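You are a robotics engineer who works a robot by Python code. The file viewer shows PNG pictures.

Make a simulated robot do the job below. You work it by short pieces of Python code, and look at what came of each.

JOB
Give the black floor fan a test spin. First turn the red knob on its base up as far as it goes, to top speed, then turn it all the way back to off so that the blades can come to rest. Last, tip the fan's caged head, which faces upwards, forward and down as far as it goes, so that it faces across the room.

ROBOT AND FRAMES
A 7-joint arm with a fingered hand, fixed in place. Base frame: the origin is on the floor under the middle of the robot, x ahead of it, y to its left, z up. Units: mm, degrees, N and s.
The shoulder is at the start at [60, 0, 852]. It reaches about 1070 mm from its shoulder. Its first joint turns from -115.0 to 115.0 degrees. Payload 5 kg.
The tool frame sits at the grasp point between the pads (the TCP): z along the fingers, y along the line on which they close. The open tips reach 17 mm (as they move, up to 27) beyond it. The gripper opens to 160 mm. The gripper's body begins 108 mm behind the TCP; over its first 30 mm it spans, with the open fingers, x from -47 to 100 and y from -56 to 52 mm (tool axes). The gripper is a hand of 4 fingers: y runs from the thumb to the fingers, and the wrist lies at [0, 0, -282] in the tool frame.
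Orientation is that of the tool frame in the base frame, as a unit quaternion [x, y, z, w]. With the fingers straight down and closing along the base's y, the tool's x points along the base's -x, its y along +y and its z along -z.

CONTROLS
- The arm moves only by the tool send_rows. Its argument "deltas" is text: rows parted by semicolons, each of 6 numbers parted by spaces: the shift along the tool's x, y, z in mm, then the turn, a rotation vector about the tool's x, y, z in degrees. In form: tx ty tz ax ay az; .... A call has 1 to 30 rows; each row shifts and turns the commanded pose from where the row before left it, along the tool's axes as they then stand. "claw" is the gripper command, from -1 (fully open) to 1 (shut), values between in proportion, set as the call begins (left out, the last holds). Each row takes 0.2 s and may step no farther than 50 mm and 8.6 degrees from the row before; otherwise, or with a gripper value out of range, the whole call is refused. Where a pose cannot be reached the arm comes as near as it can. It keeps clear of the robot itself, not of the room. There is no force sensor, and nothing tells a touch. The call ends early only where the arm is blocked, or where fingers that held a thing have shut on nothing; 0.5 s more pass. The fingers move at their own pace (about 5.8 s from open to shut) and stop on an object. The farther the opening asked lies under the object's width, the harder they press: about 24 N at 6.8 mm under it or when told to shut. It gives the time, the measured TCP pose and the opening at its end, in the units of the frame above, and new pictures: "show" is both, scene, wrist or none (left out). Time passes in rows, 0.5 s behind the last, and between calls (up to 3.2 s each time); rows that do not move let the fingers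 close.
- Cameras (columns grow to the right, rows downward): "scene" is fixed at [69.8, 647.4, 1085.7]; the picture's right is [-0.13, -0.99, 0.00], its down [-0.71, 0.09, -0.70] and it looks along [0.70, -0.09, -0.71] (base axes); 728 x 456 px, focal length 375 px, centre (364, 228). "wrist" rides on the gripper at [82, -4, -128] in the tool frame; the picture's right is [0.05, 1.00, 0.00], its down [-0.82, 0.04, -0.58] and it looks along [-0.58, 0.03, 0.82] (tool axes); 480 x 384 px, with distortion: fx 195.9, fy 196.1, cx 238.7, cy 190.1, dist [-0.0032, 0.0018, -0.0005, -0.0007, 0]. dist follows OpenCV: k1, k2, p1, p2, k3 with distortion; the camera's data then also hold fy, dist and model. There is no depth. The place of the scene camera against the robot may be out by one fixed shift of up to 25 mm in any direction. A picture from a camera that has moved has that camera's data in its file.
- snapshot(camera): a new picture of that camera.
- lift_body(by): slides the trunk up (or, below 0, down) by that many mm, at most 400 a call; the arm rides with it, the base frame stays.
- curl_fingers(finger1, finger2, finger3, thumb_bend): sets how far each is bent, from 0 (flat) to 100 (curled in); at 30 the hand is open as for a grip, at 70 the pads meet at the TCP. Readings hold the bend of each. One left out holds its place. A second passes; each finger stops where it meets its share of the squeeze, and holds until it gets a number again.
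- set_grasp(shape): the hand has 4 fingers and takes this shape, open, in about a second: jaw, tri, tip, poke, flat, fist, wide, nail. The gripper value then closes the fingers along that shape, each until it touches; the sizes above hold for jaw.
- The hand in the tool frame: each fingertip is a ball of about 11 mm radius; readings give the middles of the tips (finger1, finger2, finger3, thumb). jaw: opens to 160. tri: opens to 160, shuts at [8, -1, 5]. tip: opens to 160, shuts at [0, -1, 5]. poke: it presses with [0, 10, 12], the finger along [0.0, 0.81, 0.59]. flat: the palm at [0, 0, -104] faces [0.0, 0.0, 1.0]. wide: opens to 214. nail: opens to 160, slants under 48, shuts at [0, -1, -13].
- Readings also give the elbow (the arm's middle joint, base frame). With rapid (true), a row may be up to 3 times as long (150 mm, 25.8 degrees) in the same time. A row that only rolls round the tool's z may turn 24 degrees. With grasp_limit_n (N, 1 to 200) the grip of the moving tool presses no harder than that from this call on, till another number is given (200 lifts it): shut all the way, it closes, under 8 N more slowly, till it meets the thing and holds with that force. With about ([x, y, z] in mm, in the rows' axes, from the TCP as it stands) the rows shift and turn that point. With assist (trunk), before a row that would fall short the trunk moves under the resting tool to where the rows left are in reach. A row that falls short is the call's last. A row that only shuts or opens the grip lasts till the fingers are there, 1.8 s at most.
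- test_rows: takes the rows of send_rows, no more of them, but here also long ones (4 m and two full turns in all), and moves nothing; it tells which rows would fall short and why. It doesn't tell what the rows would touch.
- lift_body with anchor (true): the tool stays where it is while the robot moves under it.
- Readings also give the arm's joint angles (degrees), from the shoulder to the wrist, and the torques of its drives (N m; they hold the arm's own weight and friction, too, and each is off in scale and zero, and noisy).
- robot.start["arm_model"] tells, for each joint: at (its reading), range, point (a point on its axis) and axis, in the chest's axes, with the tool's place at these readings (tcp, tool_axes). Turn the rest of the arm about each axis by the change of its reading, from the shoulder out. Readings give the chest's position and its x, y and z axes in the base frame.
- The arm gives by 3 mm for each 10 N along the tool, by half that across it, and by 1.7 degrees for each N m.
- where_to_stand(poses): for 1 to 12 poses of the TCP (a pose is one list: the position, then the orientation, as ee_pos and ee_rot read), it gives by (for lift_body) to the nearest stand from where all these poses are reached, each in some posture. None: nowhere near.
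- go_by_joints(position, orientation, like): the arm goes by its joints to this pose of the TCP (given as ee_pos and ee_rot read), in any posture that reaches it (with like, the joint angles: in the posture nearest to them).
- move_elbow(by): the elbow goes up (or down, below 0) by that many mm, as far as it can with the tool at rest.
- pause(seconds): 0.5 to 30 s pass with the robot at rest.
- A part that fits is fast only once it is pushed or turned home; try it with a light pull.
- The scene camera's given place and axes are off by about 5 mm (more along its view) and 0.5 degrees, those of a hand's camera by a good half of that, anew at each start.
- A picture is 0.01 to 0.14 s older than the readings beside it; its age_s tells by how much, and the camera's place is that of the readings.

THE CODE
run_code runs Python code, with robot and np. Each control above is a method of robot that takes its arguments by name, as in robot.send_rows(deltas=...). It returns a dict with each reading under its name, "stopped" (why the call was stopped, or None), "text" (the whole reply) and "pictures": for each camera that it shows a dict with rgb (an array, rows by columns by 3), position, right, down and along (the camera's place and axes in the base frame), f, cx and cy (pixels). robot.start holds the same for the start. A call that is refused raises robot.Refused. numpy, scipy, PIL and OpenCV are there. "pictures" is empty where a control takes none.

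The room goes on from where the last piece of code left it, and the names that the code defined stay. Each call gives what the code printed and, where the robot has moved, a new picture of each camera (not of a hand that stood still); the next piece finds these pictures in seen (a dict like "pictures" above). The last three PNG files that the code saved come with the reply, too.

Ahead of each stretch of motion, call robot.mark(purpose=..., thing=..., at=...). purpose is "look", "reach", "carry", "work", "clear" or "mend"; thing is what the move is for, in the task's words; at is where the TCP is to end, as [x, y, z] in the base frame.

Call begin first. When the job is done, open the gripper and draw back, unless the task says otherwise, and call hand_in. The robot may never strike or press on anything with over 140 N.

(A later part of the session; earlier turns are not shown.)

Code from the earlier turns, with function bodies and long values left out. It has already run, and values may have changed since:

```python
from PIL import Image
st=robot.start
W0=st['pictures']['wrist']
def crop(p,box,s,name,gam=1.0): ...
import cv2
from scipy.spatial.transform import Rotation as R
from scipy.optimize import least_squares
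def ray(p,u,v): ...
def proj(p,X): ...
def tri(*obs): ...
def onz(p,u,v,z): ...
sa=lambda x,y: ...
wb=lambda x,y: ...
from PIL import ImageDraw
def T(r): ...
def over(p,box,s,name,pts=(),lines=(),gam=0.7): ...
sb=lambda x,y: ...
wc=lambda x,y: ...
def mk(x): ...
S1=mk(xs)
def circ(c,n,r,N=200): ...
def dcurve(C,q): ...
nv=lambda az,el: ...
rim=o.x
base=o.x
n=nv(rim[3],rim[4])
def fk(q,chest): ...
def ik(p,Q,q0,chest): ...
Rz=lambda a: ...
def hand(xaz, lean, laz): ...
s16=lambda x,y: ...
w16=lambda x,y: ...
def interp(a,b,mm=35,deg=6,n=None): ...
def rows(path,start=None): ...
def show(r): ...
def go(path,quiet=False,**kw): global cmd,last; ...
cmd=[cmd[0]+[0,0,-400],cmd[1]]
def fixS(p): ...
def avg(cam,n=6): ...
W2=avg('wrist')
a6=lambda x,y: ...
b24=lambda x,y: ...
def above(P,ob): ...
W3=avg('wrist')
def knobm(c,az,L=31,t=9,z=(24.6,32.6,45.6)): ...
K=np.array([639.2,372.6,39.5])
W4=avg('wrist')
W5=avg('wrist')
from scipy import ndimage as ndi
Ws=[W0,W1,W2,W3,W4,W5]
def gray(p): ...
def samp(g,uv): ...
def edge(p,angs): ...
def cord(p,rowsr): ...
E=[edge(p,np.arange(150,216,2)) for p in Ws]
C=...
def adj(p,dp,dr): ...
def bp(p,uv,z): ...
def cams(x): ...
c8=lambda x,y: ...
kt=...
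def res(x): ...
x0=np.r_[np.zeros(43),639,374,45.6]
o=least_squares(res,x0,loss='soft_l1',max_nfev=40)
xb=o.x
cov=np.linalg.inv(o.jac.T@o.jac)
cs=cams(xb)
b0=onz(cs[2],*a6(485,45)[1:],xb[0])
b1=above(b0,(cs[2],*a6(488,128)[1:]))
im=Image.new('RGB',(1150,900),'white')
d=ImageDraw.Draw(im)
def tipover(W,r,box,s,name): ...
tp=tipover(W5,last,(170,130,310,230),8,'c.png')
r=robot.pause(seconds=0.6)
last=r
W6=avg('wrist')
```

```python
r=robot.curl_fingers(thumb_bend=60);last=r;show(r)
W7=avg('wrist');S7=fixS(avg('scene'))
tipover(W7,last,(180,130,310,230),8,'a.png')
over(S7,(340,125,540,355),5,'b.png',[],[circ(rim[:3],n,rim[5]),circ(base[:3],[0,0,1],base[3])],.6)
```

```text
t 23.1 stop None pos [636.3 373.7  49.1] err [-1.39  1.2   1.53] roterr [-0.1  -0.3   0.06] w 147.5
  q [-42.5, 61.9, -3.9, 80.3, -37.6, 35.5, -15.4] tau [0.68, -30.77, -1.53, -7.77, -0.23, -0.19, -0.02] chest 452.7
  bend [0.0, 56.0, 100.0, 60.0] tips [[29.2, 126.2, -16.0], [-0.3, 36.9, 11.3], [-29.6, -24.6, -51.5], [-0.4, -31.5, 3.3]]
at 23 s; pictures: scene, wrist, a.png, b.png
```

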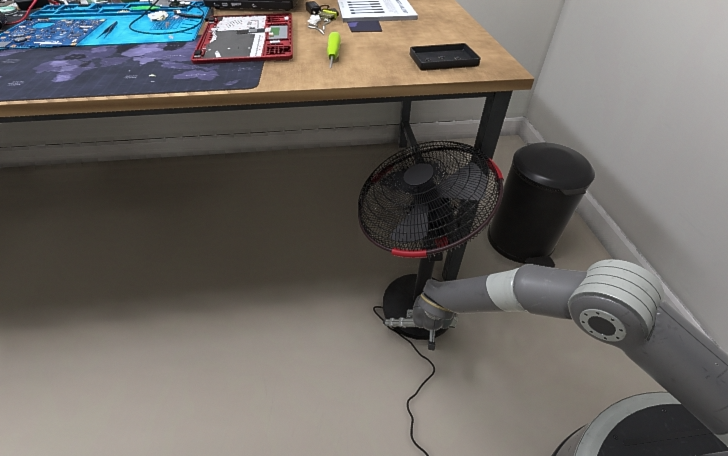

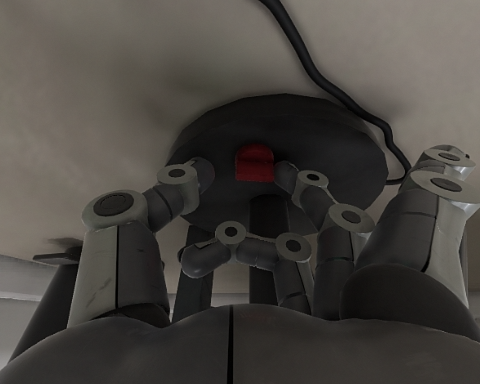

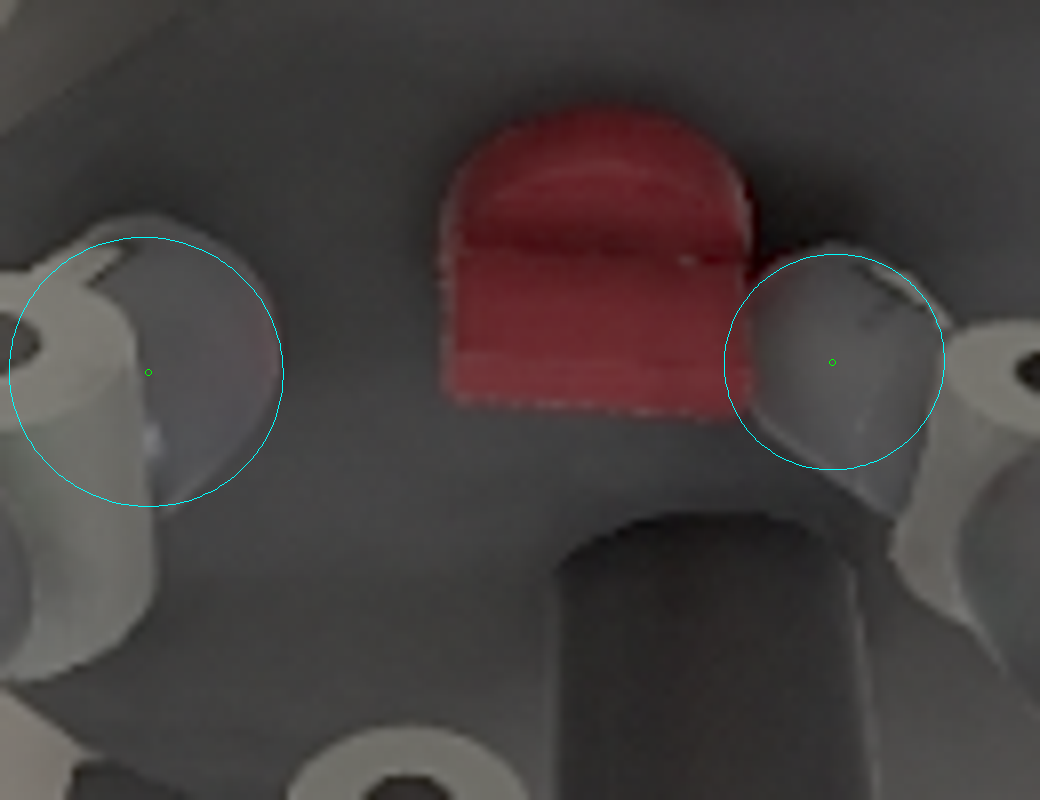

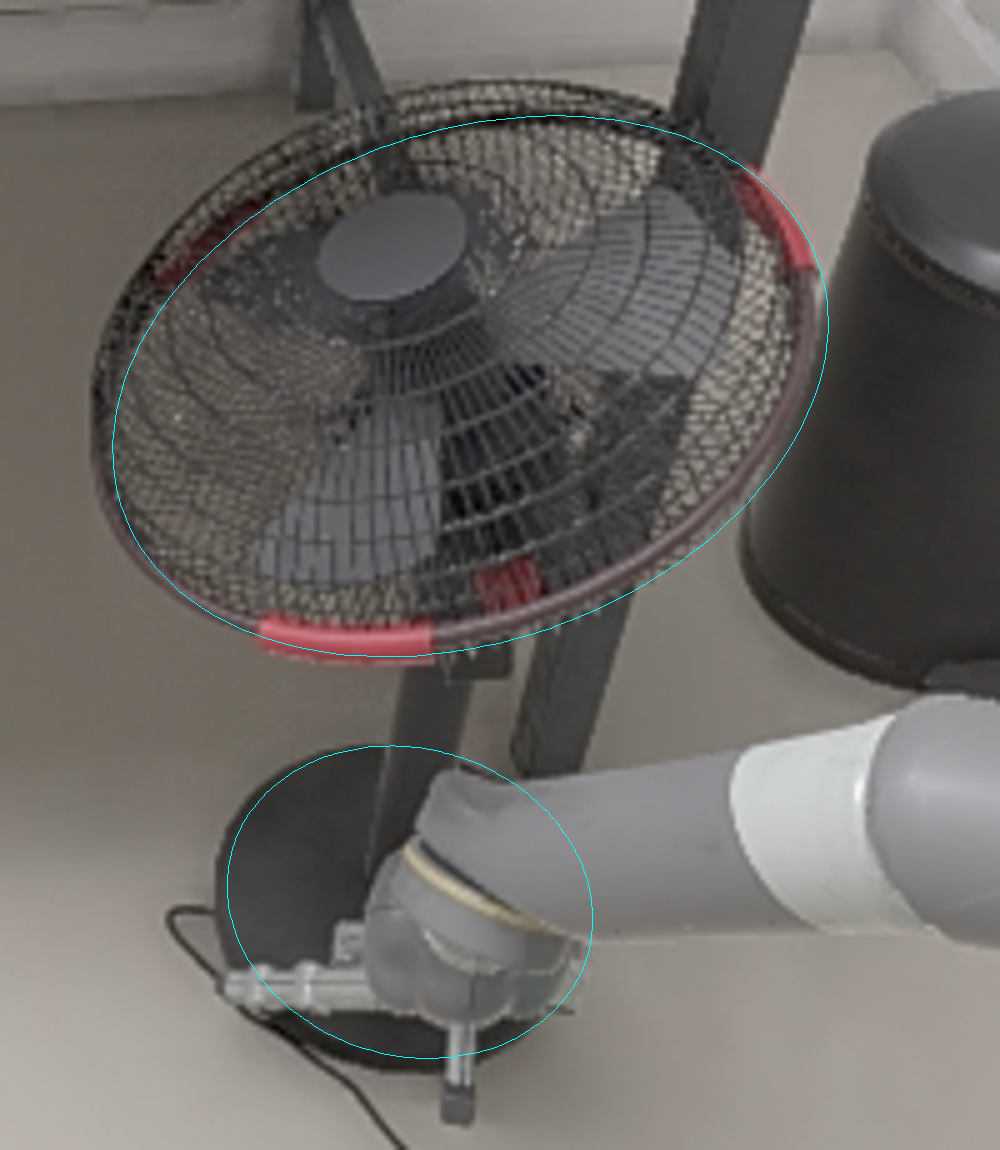

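```python
robot.mark(purpose="mend",thing="red knob on the fan's base",at=[643.5,384,46])
r=go(interp(cmd,(cmd[0]+12.1*nv(71,0)+3.5*nv(341,0)+[0,0,2.5],hand(159.5,20,159.5)),n=2))
r=robot.curl_fingers(finger2=60);last=r;show(r)
W8=avg('wrist')
tipover(W8,last,(180,130,310,230),8,'a.png')
```

```text
t 23.8 stop None pos [644.  383.   49.9] err [-0.94  0.2  -0.17] roterr [-0.24 -0.09 -0.12] w 147.5
  q [-42.6, 63.4, -3.6, 76.7, -37.2, 38.7, -16.1] tau [0.22, -31.69, -1.47, -7.28, -0.18, -0.42, 0.06] chest 452.7
  bend [0.0, 56.0, 100.0, 60.0] tips [[29.2, 126.2, -16.0], [0.1, 36.2, 11.4], [-29.6, -24.6, -51.5], [-0.4, -31.5, 3.3]]
t 24.7 stop None pos [644.  383.1  50.1] err [-0.94  0.3   0.03] roterr [-0.26 -0.2  -0.12] w 147.5
  q [-42.6, 63.3, -3.7, 76.8, -37.3, 38.5, -16.0] tau [0.68, -32.41, -1.22, -8.29, -0.25, -0.4, 0.04] chest 452.7
  bend [0.0, 60.0, 100.0, 60.0] tips [[29.2, 126.2, -16.0], [-0.3, 30.9, 6.9], [-29.6, -24.6, -51.5], [-0.4, -31.5, 3.3]]
at 25 s; pictures: scene, wrist, a.png
```

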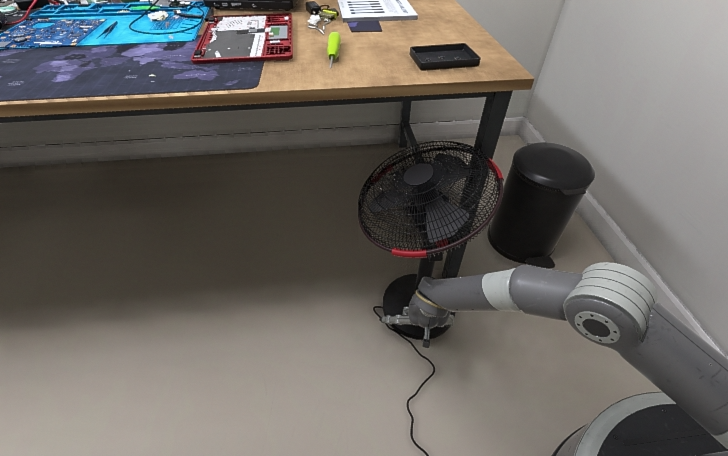

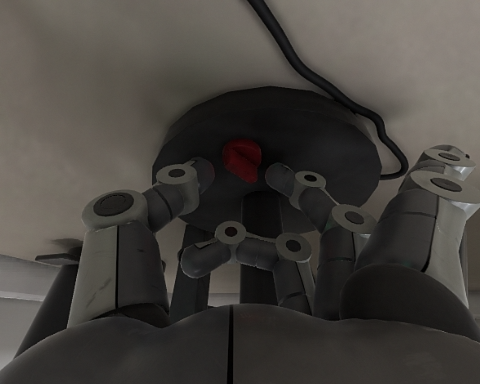

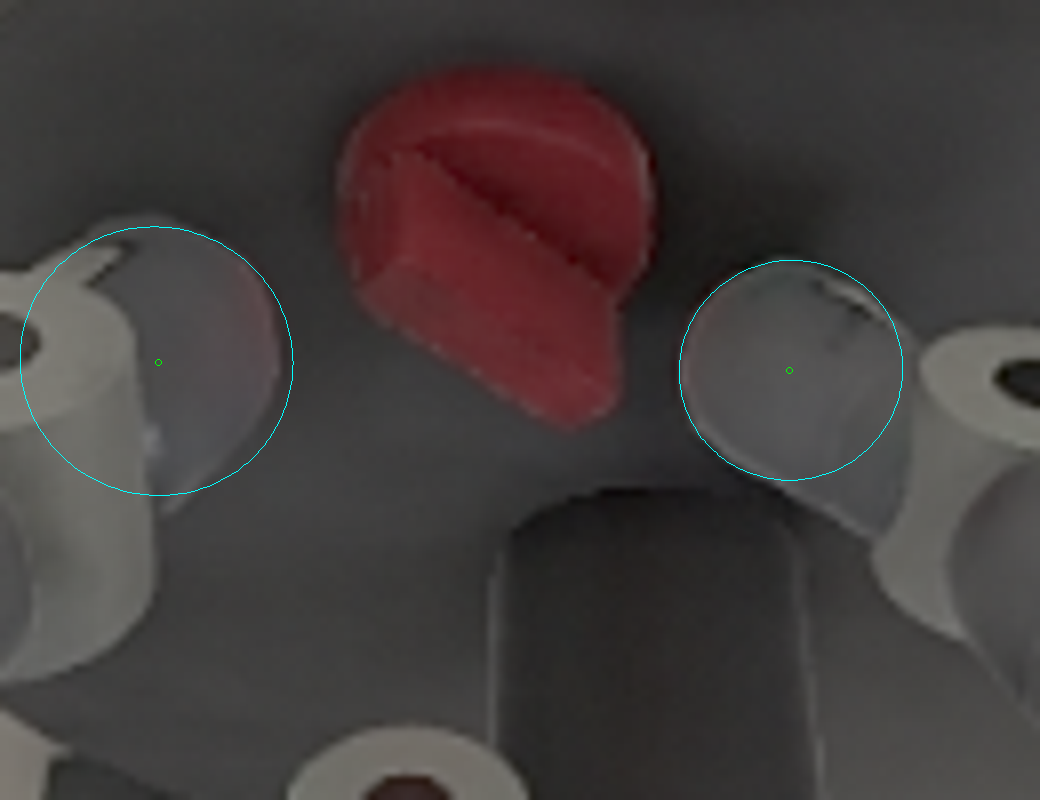

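```python
def corr(p): return adj(p,-1.3*np.array(p['right'])+1.8*np.array(p['down']),np.zeros(3))
ZK=(26.3,34.3,47.3)
def redmask(p):
    a=p['rgb'].astype(float);return np.clip(((a[...,0]-a[...,1])/(a.sum(2)/3+8)-.15)/.4,0,1)
def ksil(p,c,az,L=30.6,t=8.6,s=4,dz=0):
    im=np.zeros((384*s,480*s),np.uint8);c=np.array([c[0],c[1],dz]);Z=lambda h:np.array([0,0,h])
    a0=np.degrees(np.arcsin(t/L));bar=np.array([nv(az+b+a,0)*L/2 for b in (0,180) for a in np.linspace(-a0,a0,5)])+c
    for P in (np.r_[circ(c+Z(ZK[0]),[0,0,1],L/2,40),circ(c+Z(ZK[1]),[0,0,1],L/2,40)],np.r_[bar+Z(ZK[1]),bar+Z(ZK[2])]):
        uv=((proj(p,P)+.5)*s-.5)*16;cv2.fillConvexPoly(im,cv2.convexHull(uv.round().astype(np.int32)),255,shift=4)
    return cv2.resize(im,(480,384),interpolation=cv2.INTER_AREA)/255.
from scipy.optimize import minimize
def fitknob(p,c,az,r=None):
    p=corr(p);m=redmask(p);w=np.zeros((384,480));w[110:215,190:300]=1
    if r is not None:
        pp,Q=T(r);wi=np.ones((384,480),np.uint8)
        for t,rr in zip(pp+Q.apply(r['fingertips']),(12,12,12,14)): cv2.fillConvexPoly(wi,proj(p,circ(t,t-p['position'],rr+.5,30)).round().astype(np.int32),0)
        w=w*wi
    f=lambda x:(w*(ndi.gaussian_filter(ksil(p,x[:2],x[2]),.6)-m)**2).sum()
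    x0=np.r_[c[:2],az];o=minimize(f,x0,method='Nelder-Mead',options=dict(initial_simplex=np.r_[[x0],x0+np.diag([2,2,8])],xatol=.05,fatol=.05))
    return o.x,o.fun
for W,c,az in [(W2,K,70),(W3,K,70),(W4,K,70),(W5,K,70),(W7,[644,385],68),(W8,[644,385],28)]: print(fitknob(W,np.array(c),az))
W8b=avg('wrist');x,_=fitknob(W8b,np.array([644,385]),28);print(x)
over(corr(W8b),(180,130,310,230),8,'a.png',[],knobm(x,x[2],30.6,8.6,ZK),.5)
```

```text
(array([639.46, 373.05,  70.59]), np.float64(47.68466162803095))
(array([638.81, 372.16,  70.36]), np.float64(83.48088332060695))
(array([637.14, 373.68,  71.57]), np.float64(79.24440569333734))
(array([638.15, 372.71,  72.2 ]), np.float64(73.63990835375684))
(array([640.25, 384.1 ,  69.3 ]), np.float64(73.7636661777178))
(array([642.16, 383.09,  29.64]), np.float64(91.94429275815347))
[642.14 383.2   28.22]
at 27 s; pictures: a.png
```

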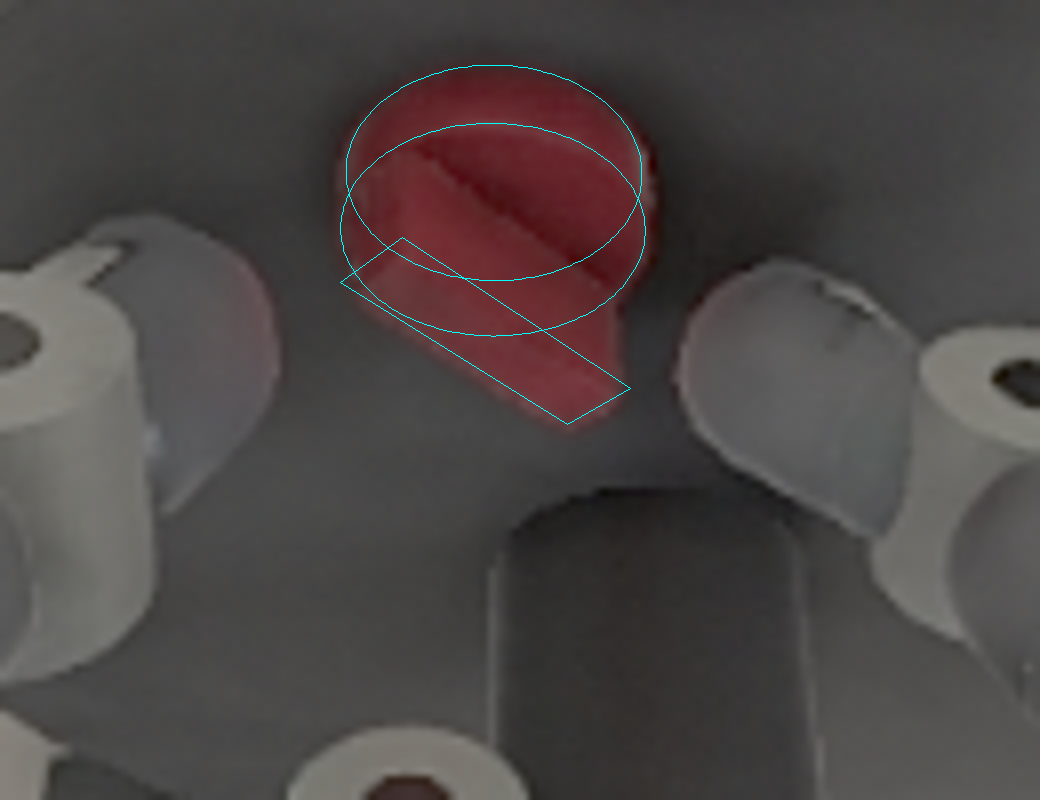

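```python
def handr(xaz,lean=20,roll=3):
    return R.from_rotvec(np.cross([0,0,1],nv(xaz+90,0))*np.radians(roll))*hand(xaz,lean,xaz)
PP=np.array([0,0,5.])
K=np.array([642,383.3,49.3])
def kp(az,lean=20,roll=3,d=(0,0,0)):
    Q=handr(az,lean,roll);return (K+np.array(d)-Q.apply(PP),Q)
p,Q=kp(208);print(p,p+Q.apply([[0,15.5,6.3],[0,-17.5,3.5]]))
robot.mark(purpose="reach",thing="red knob on the fan's base",at=list(p))
c0=cmd[0]+cmd[1].apply(PP)-K;N=7
path=[kp(159.5+(208-159.5)*i/N,20,3*i/N,c0*max(0,1-i/3)) for i in range(1,N+1)]
r=go(path)
r=robot.curl_fingers(finger2=65,thumb_bend=65);last=r;show(r)
W9=avg('wrist',3);x,_=fitknob(W9,K,28,last);print(x)
p,Q=T(last);tp=p+Q.apply(last['fingertips']);print(tp[[1,3]],p+Q.apply(PP))
over(corr(W9),(180,130,310,230),8,'a.png',[tp],knobm(x,x[2],30.6,8.6,ZK),.5)
```

```text
[640.61 382.28  53.99] [[635.1  397.23  48.89]
 [649.79 367.56  49.79]]
t 28.5 stop None pos [640.2 382.5  54.6] err [-0.41  0.22  0.61] roterr [-0.1  -0.25  0.22] w 147.7
  q [-21.2, 58.9, 16.4, 89.3, -47.8, 18.9, -55.3] tau [0.42, -30.42, 3.91, -6.33, 0.08, -0.74, -0.04] chest 452.7
  bend [0.0, 60.0, 100.0, 60.0] tips [[29.2, 126.2, -16.0], [-0.2, 31.2, 6.3], [-29.3, -25.0, -53.5], [-0.4, -31.5, 3.3]]
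t 29.4 stop None pos [640.6 382.4  54.7] err [-0.01  0.12  0.71] roterr [-0.02 -0.33 -0.11] w 138.3
  q [-21.2, 58.9, 16.5, 89.3, -47.7, 18.9, -55.2] tau [-0.17, -30.09, 3.99, -7.47, 0.09, -0.67, -0.09] chest 452.7
  bend [0.0, 65.0, 100.0, 65.0] tips [[29.2, 126.2, -16.0], [-0.3, 20.7, 5.9], [-29.3, -25.0, -53.5], [0.0, -22.6, 3.7]]
[639.57 380.68  28.74]
[[632.86 402.    50.3 ]
 [652.22 363.2   50.12]] [642.02 383.42  50.02]
at 29 s; pictures: scene, wrist, a.png
```

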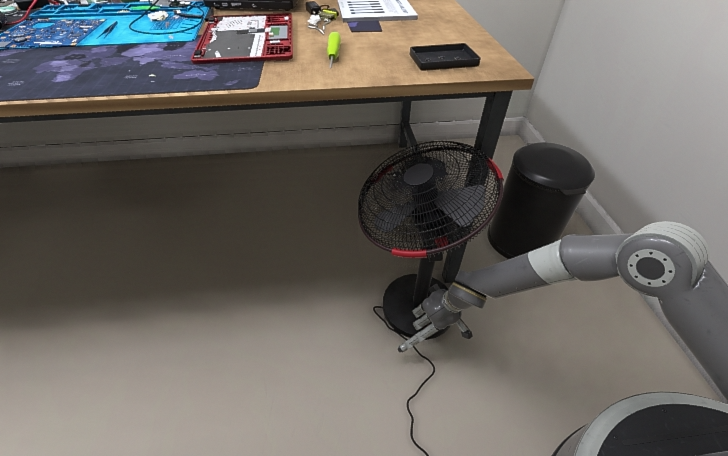

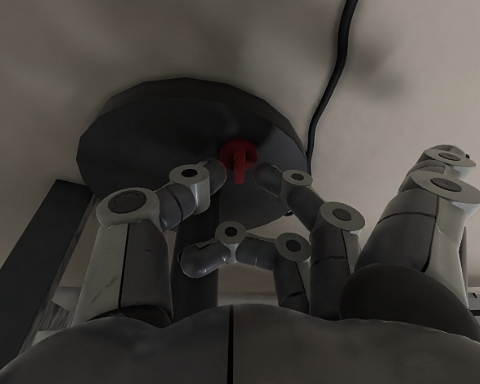

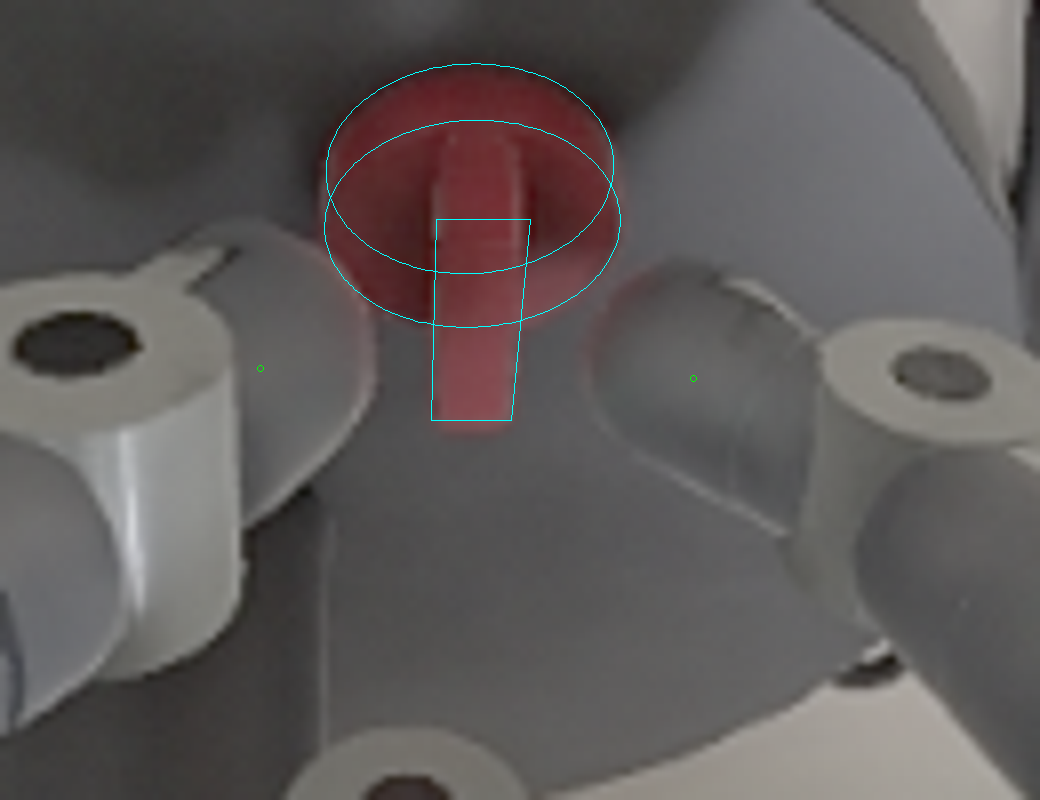

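```python
K=K+[0.7,0.1,-1.4]
r=go([kp(208)])
r=robot.curl_fingers(finger2=70,thumb_bend=70);last=r;show(r)
def look(az,name='a.png'):
    W=avg('wrist',2);x,e=fitknob(W,K,az,last);p,Q=T(last);tp=p+Q.apply(last['fingertips'])
    print('knob',x,round(e),'pinch',p+Q.apply(PP),'tipsz',tp[[1,3],2])
    over(corr(W),(180,130,310,230),8,name,[],knobm(x,x[2],30.6,8.6,ZK)[:1],.5);return W
W10=look(28)
```

```text
t 31.8 stop None pos [640.7 382.7  53.9] err [-0.61  0.32  1.31] roterr [-0.02 -0.33 -0.11] w 138.3
  q [-21.1, 59.2, 16.5, 89.0, -47.8, 19.0, -55.3] tau [0.45, -29.6, 4.22, -7.04, -0.02, -0.74, 0.0] chest 452.7
  bend [0.0, 65.0, 100.0, 65.0] tips [[29.2, 126.2, -16.0], [-0.3, 20.7, 5.9], [-29.3, -25.0, -53.5], [0.0, -22.6, 3.7]]
t 33.1 stop None pos [641.  382.5  53.6] err [-0.31  0.12  1.01] roterr [-0.06 -0.23  0.  ] w 129.5
  q [-21.1, 59.1, 16.5, 89.0, -47.8, 19.1, -55.3] tau [-1.38, -29.07, 5.36, -8.89, 0.12, -0.97, 0.02] chest 452.7
  bend [0.0, 69.0, 100.0, 70.0] tips [[29.2, 126.2, -16.0], [-0.7, 11.8, 7.2], [-29.3, -25.0, -53.5], [-0.2, -13.0, 5.2]]
knob [639.38 380.4   42.2 ] 4 pinch [642.41 383.51  48.91] tipsz [47.67 48.15]
at 33 s; pictures: scene, wrist, a.png
```

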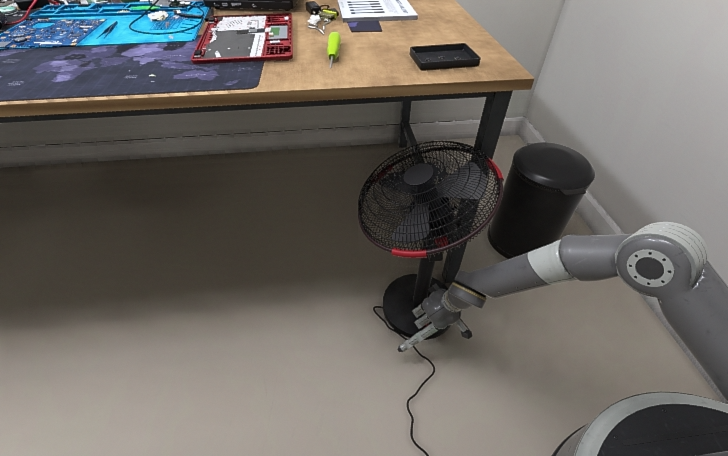

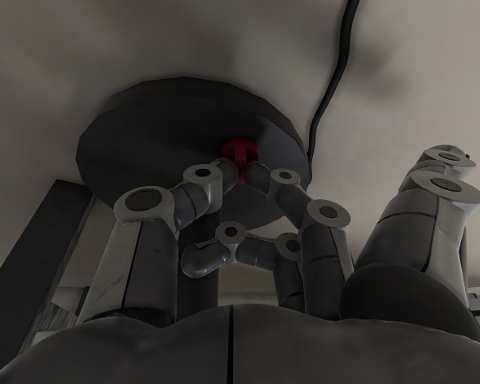

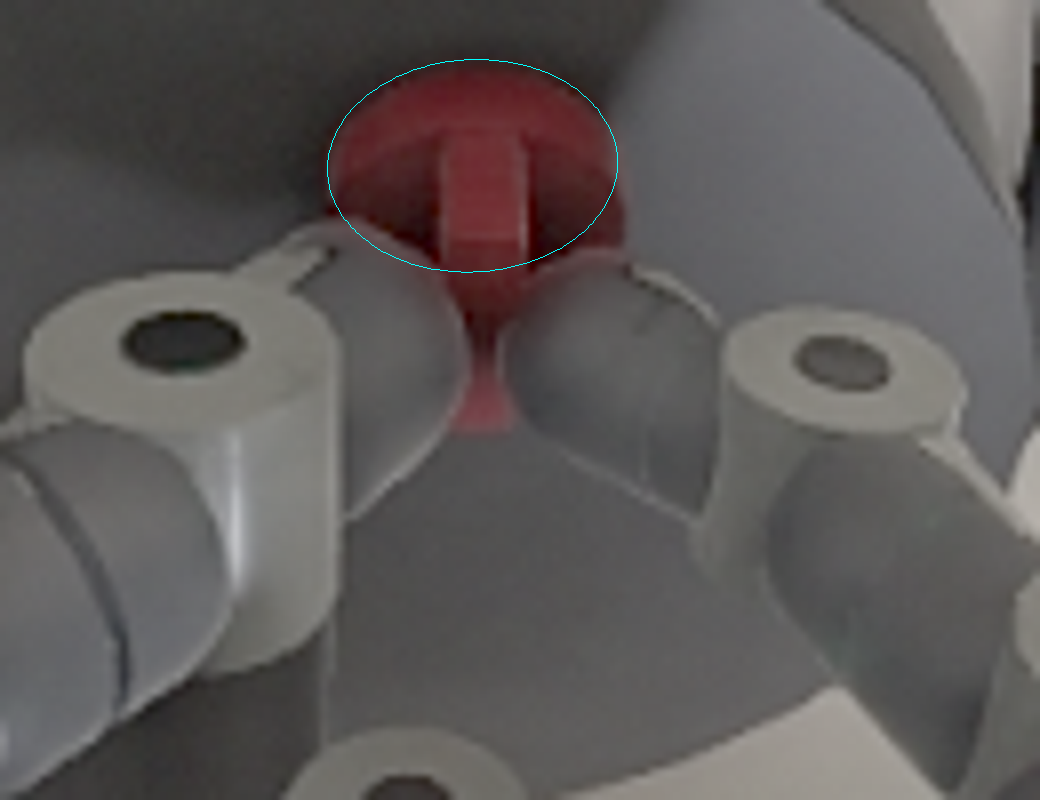

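```python
robot.mark(purpose="work",thing="red knob: turn up to top speed",at=list(kp(120)[0]))
def turn(a,b,step=6,**kw):
    N=int(np.ceil(abs(b-a)/step));return [kp(a+(b-a)*i/N,**kw) for i in range(1,N+1)]
K=K+[0.3,0.2,-0.8]
print(robot.test_rows(deltas=rows(turn(208,88)))['text'])
r=go(turn(208,153,5.5))
W11=look(-27)
```

```text
every row is in reach
fingertips at the last pose, as now bent (base frame): [[770.0, 416.0, 65.0], [655.0, 383.0, 47.0], [615.0, 377.0, 112.0], [630.0, 385.0, 48.0]]
t 35.6 stop None pos [640.3 388.7  58.1] err [-1.06  4.54  6.31] roterr [ 0.11 -0.39  1.14] w 130.6
  q [-44.4, 62.1, -5.7, 78.5, -34.0, 36.2, -10.3] tau [1.0, -26.43, -2.4, -5.97, 0.21, -0.41, 0.47] chest 452.8
  bend [0.0, 65.0, 100.0, 68.0] tips [[29.2, 126.2, -16.0], [0.3, 20.1, 9.4], [-29.3, -25.0, -53.5], [0.7, -15.5, 3.3]]
knob [641.69 391.39 -57.43] 49 pinch [641.98 388.18  53.42] tipsz [50.34 53.88]
at 36 s; pictures: scene, wrist, a.png
```

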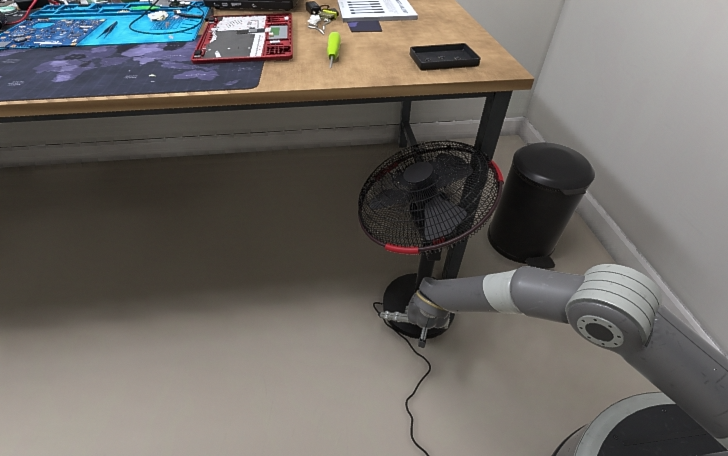

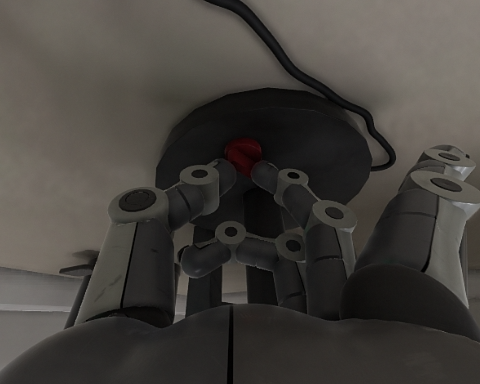

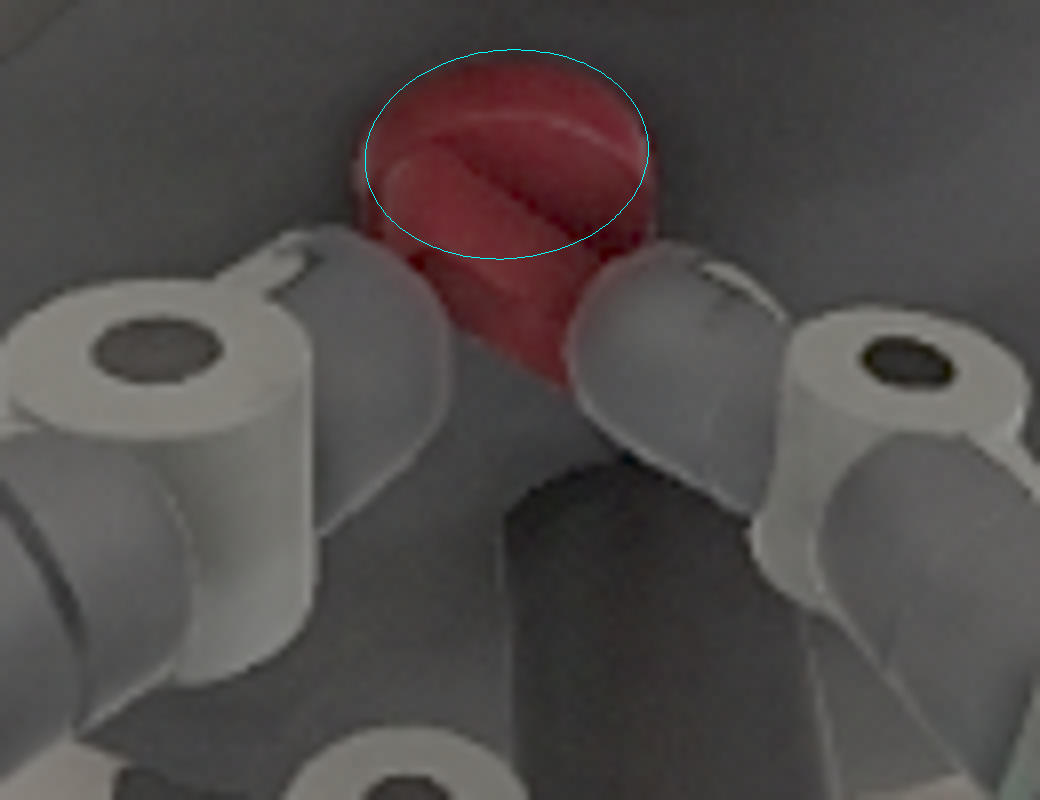

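```python
for az in (0,15,30): print(fitknob(W11,np.array([643,390]),az,last))
x,_=fitknob(W11,np.array([643,390]),15,last)
over(corr(W11),(210,125,280,195),14,'a.png',[],knobm(x,x[2],30.6,8.6,ZK)+knobm(x,x[2],30.6,8.6,(ZK[0],ZK[1],ZK[1]))[2:],.5)
S11=fixS(avg('scene',1))
def scord(S):
    g=gray(S);out=[]
    for v in range(352,454):
        l=g[v,370:460];bg=ndi.grey_closing(l,13);d=np.clip(1-l/bg-.2,0,None);i=d.argmax();s=slice(max(0,i-5),i+6)
        if d.max()>.15: out.append([370+(np.arange(90)[s]*d[s]).sum()/d[s].sum(),v])
    return np.array([onz(S,*q,3)[:2] for q in out])
c_0=scord(S1);BC=np.array([718.5,375.5])
def tipc(S):
    g=gray(S)[295:320,365:384];m=g<np.median(g[:,:4])*.72;u=np.where(m.any(0))[0].min();v=np.where(m[:,u])[0].mean();return onz(S,365+u,295+v,3)[:2]
def fanpose(S):
    c=scord(S);t0,t=tipc(S1),tipc(S)
    def f(x):
        M=Rz(-x[2]).as_matrix()[:2,:2];inv=lambda P:(P-BC-x[:2])@M.T+BC
        return np.r_[dcurve(c_0,inv(c[8:-12])),(inv(t)-t0)*1.5]
    o=least_squares(f,[0,8,-4],loss='soft_l1');return o.x,o.cost
print(fanpose(S7),fanpose(S11))
crop(S11,(340,125,540,355),5,'b.png',.6)
```

```text
(array([641.96, 391.07,  12.36]), np.float64(18.59804677989072))
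(array([641.7 , 391.11,  12.22]), np.float64(18.54775108836074))
(array([641.92, 390.94,  29.15]), np.float64(32.967525987591344))
(array([ 5.64, 16.47,  2.71]), np.float64(59.2962294216106)) (array([12.74, 42.42,  6.76]), np.float64(157.95128005548096))
at 38 s; pictures: a.png, b.png
```

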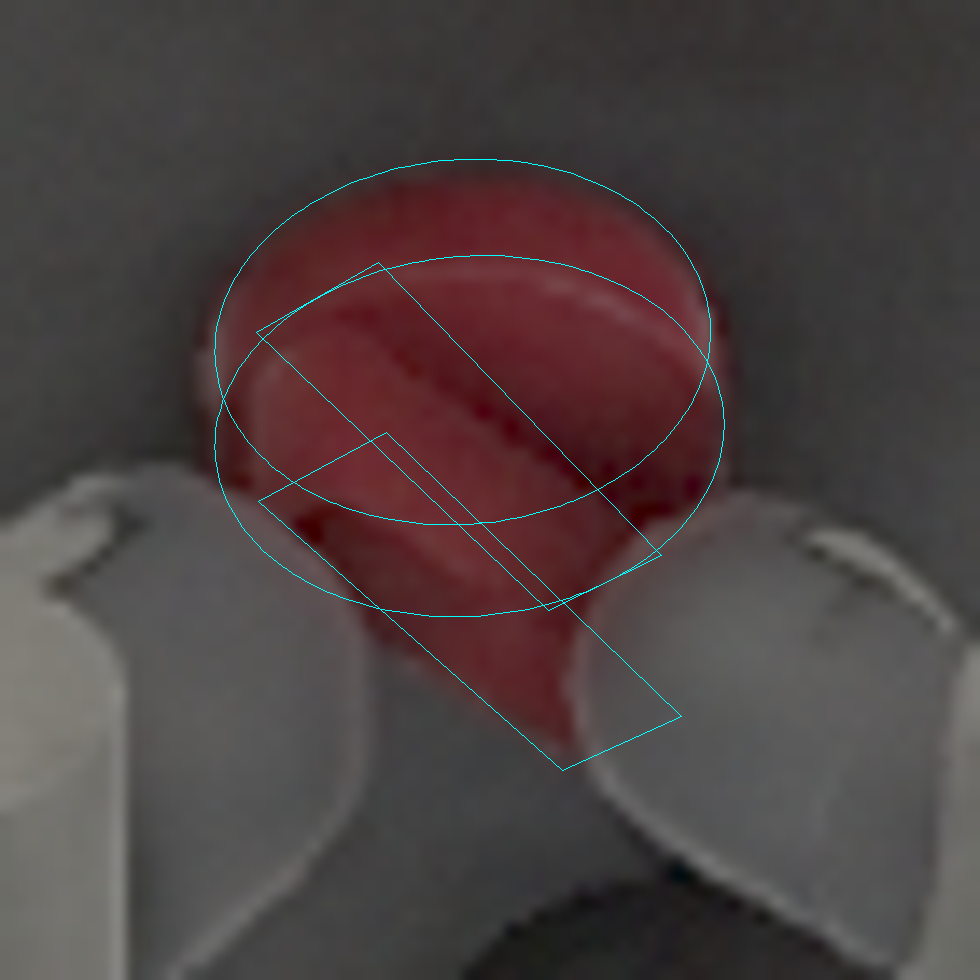

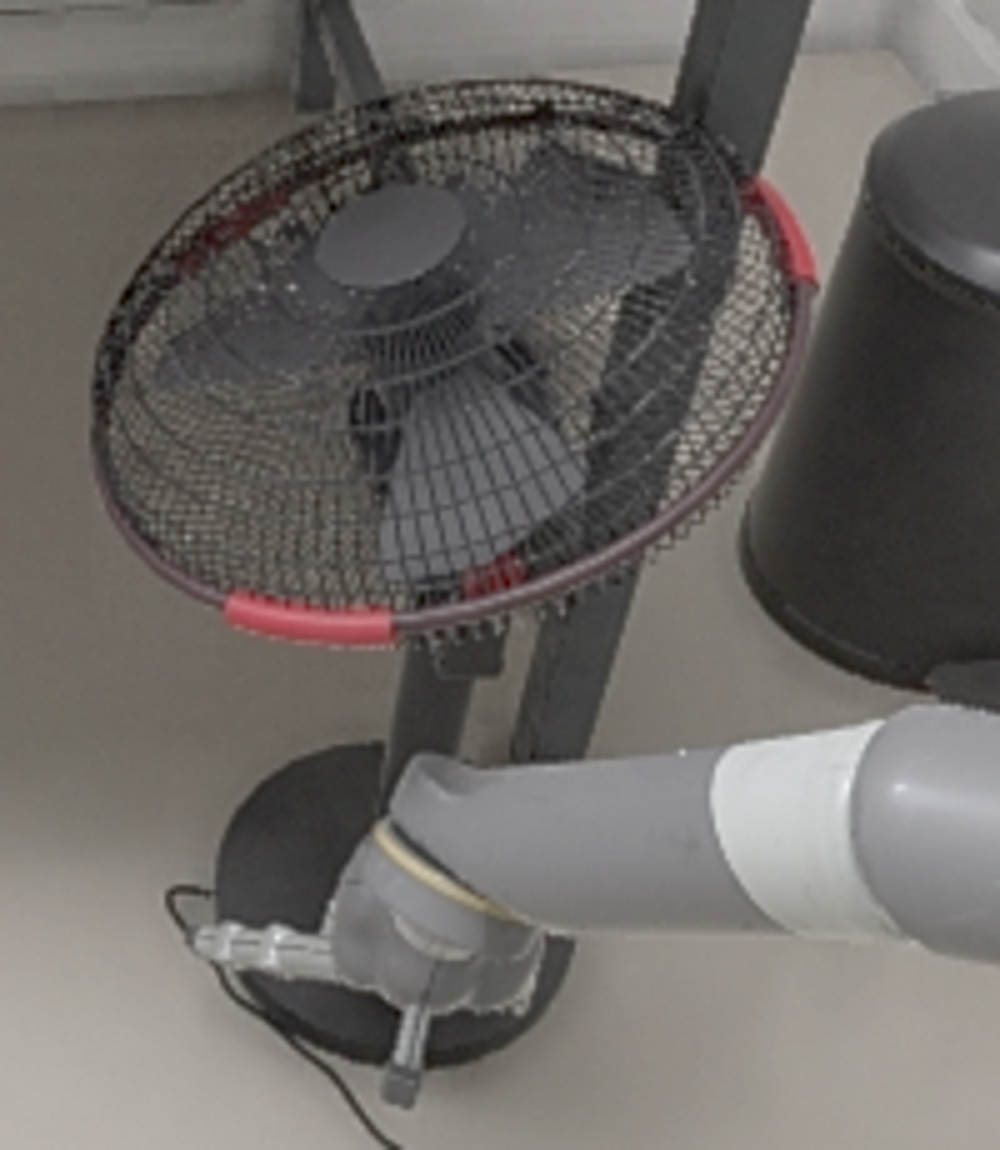

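```python
def azof(W,a,b,z,f):
    A,B=onz(W,*f(*a),z),onz(W,*f(*b),z);d=B-A;return np.degrees(np.arctan2(d[1],d[0]))
f14=lambda x,y:(210+x/14-.5,125+y/14-.5)
print('now',azof(W11,(345,325),(600,510),34,f14),azof(W11,(375,640),(575,760),47,f14))
print('W8',azof(W8,(420,152),(612,292),34,c8),azof(W8,(362,305),(565,432),47,c8))
print('W7',azof(W7,(455,253),(745,268),34,c8),azof(W7,(455,403),(740,422),47,c8))
print('W5',azof(W5,(320,260),(598,276),34,c8),azof(W5,(312,419),(598,432),47,c8))
def onplane(p,uv,c,n):
    o,d=ray(p,*uv);return o+d*((c-o)@n)/(d@n)
n=nv(rim[3],rim[4]);s5=lambda x,y:(340+x/5-.5,125+y/5-.5)
F0=np.array([onplane(S1,s5(*q),rim[:3],n) for q in [(292,645),(470,650),(822,262)]]+[onplane(S1,s5(410,251),rim[:3]+71*n,n)])
BC3=np.array([714,375,0.])
def fanfit(q):
    q=np.array([s5(*a) for a in q]);o=least_squares(lambda x:(proj(S1,Rz(x[2]).apply(F0-BC3)+BC3+[x[0],x[1],0])-q).ravel(),[0,0,0]);return o.x,o.fun
print(F0)
print(fanfit([(260,633),(432,645),(803,267),(392,246)]));print(fanfit([(226,605),(393,630),(803,282),(390,235)]))
```

```text
now 20.919820433052625 22.385425283611944
W8 27.508695774479794 27.920861010596784
W7 70.85168873807774 69.14734461470509
W5 70.25928365026985 71.00084143820047
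[[578.03 507.78 448.29]
 [544.51 441.21 474.62]
 [685.71 253.9  547.85]
 [710.9  435.97 552.38]]
(array([ 2.32,  7.79, -2.29]), array([-0.2 ,  0.24,  0.15, -0.24,  0.36, -0.02, -0.32, -0.07]))
(array([ 4.69,  7.02, -7.96]), array([ 0.15,  0.62, -0.42, -0.31,  0.61, -0.28, -0.32, -0.2 ]))
at 38 s; pictures: none, as the robot has not moved
```

```python
Kold=K.copy();K=np.array([644.3,389.5,47.1])
robot.mark(purpose="work",thing="red knob: turn back to off",at=list(kp(248)[0]))
N=12;path=[kp(153+(228-153)*i/N,d=(Kold-K)*max(0,1-i/4)) for i in range(1,N+1)]
r=go(path)
W12=look(48)
crop(avg('scene',1),(340,125,540,355),5,'b.png',.6)
```

```text
t 40.5 stop None pos [642.5 393.3  53.9] err [-0.84  5.24  2.11] roterr [ 0.08 -0.36  0.3 ] w 140.3
  q [-9.9, 64.1, 30.2, 85.5, -51.2, 25.3, -83.7] tau [3.04, -28.47, 5.11, -6.93, -0.1, -0.29, -0.14] chest 452.7
  bend [0.0, 70.0, 100.0, 64.0] tips [[29.2, 126.2, -16.0], [-0.2, 9.2, 6.1], [-29.3, -25.0, -53.5], [0.4, -23.5, 3.8]]
knob [645.15 386.78  50.28] 20 pinch [643.48 394.75  49.22] tipsz [48.7  49.06]
at 41 s; pictures: scene, wrist, a.png, b.png
```

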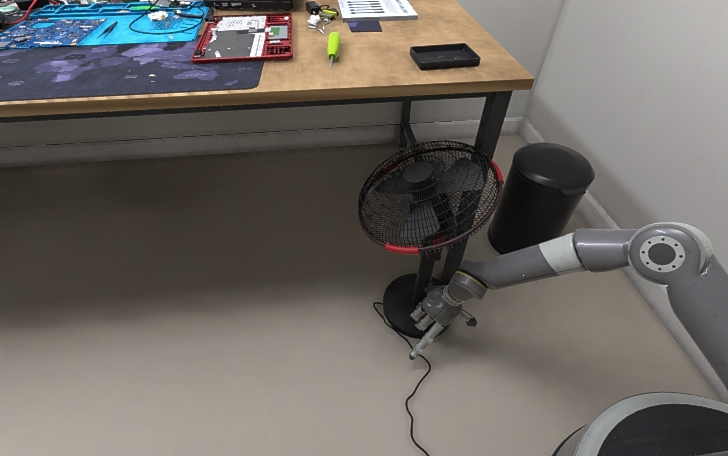

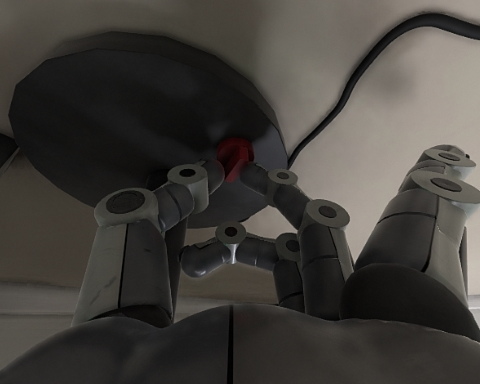

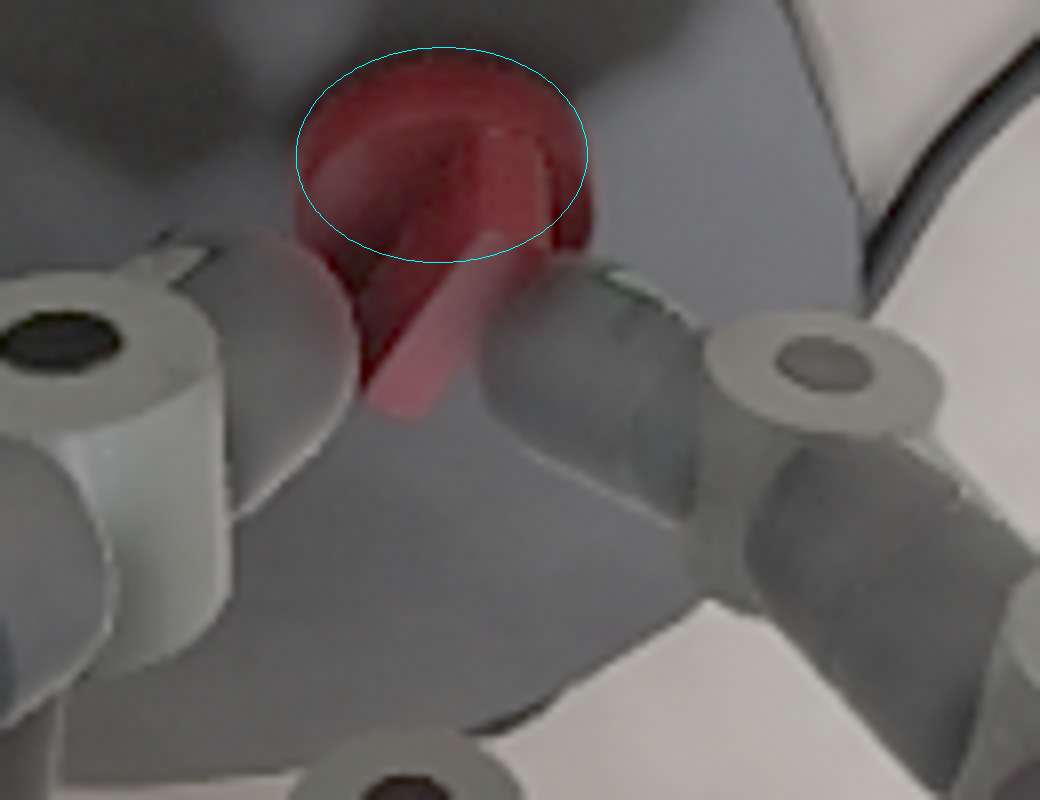

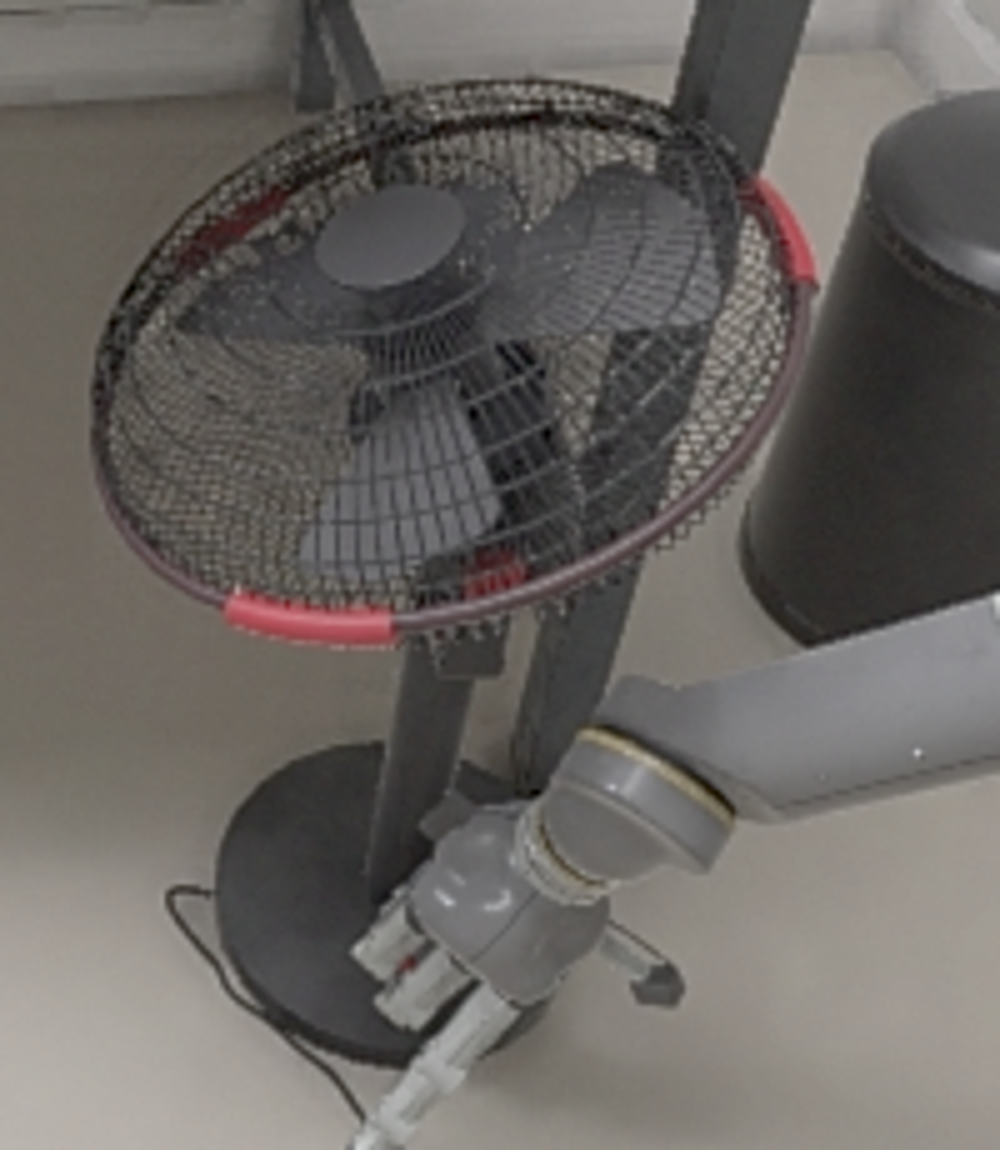

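```python
print('bar',azof(W12,(485,235),(368,402),47,c8))
ps=[robot.snapshot(camera='scene')['pictures']['scene'] for _ in range(6)]
print([p['age_s'] for p in ps])
im=np.vstack([np.hstack([p['rgb'][135:260,352:510] for p in ps[i:i+3]]) for i in (0,3)])
crop(im,(0,0,im.shape[1],im.shape[0]),3,'a.png',.6)
```

```text
bar 24.759511408234573
[0.029, 0.049, 0.026, 0.036, 0.046, 0.022]
at 43 s; pictures: a.png
```

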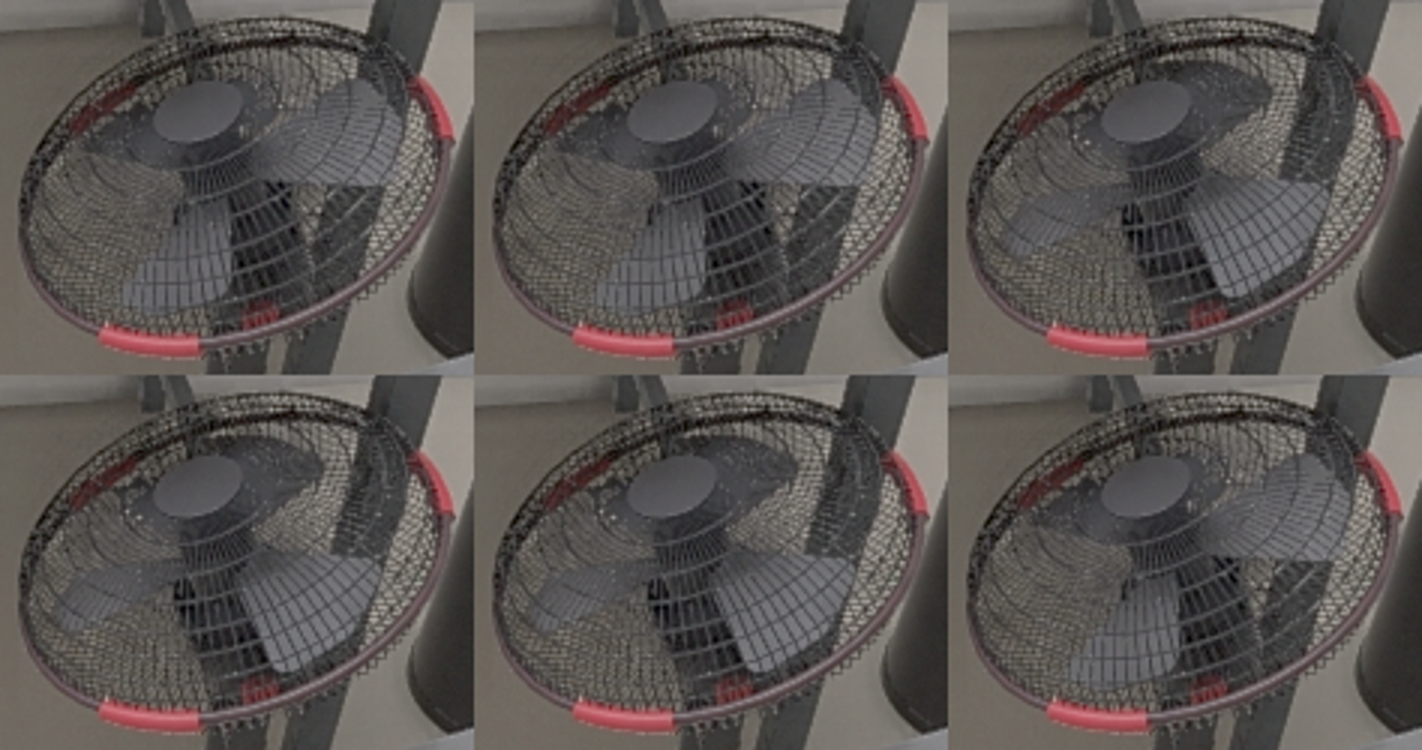

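```python
robot.mark(purpose="mend",thing="red knob: pinch it again",at=list(kp(228)[0]))
r=robot.curl_fingers(thumb_bend=70);last=r;show(r)
W13=look(48)
```

```text
t 44.1 stop None pos [645.6 387.4  56.4] err [ 2.26 -0.66  4.61] roterr [-0.04 -0.5  -0.1 ] w 127.1
  q [-9.6, 64.0, 30.2, 85.5, -51.3, 25.3, -83.9] tau [-1.77, -26.0, 9.17, -3.77, 0.67, -0.39, -0.14] chest 452.7
  bend [0.0, 68.0, 100.0, 70.0] tips [[29.2, 126.2, -16.0], [0.0, 15.4, 6.9], [-29.3, -25.0, -53.5], [0.0, -11.2, 4.4]]
knob [644.73 387.73  52.22] 5 pinch [646.61 388.83  51.72] tipsz [50.63 51.77]
at 44 s; pictures: scene, wrist, a.png
```

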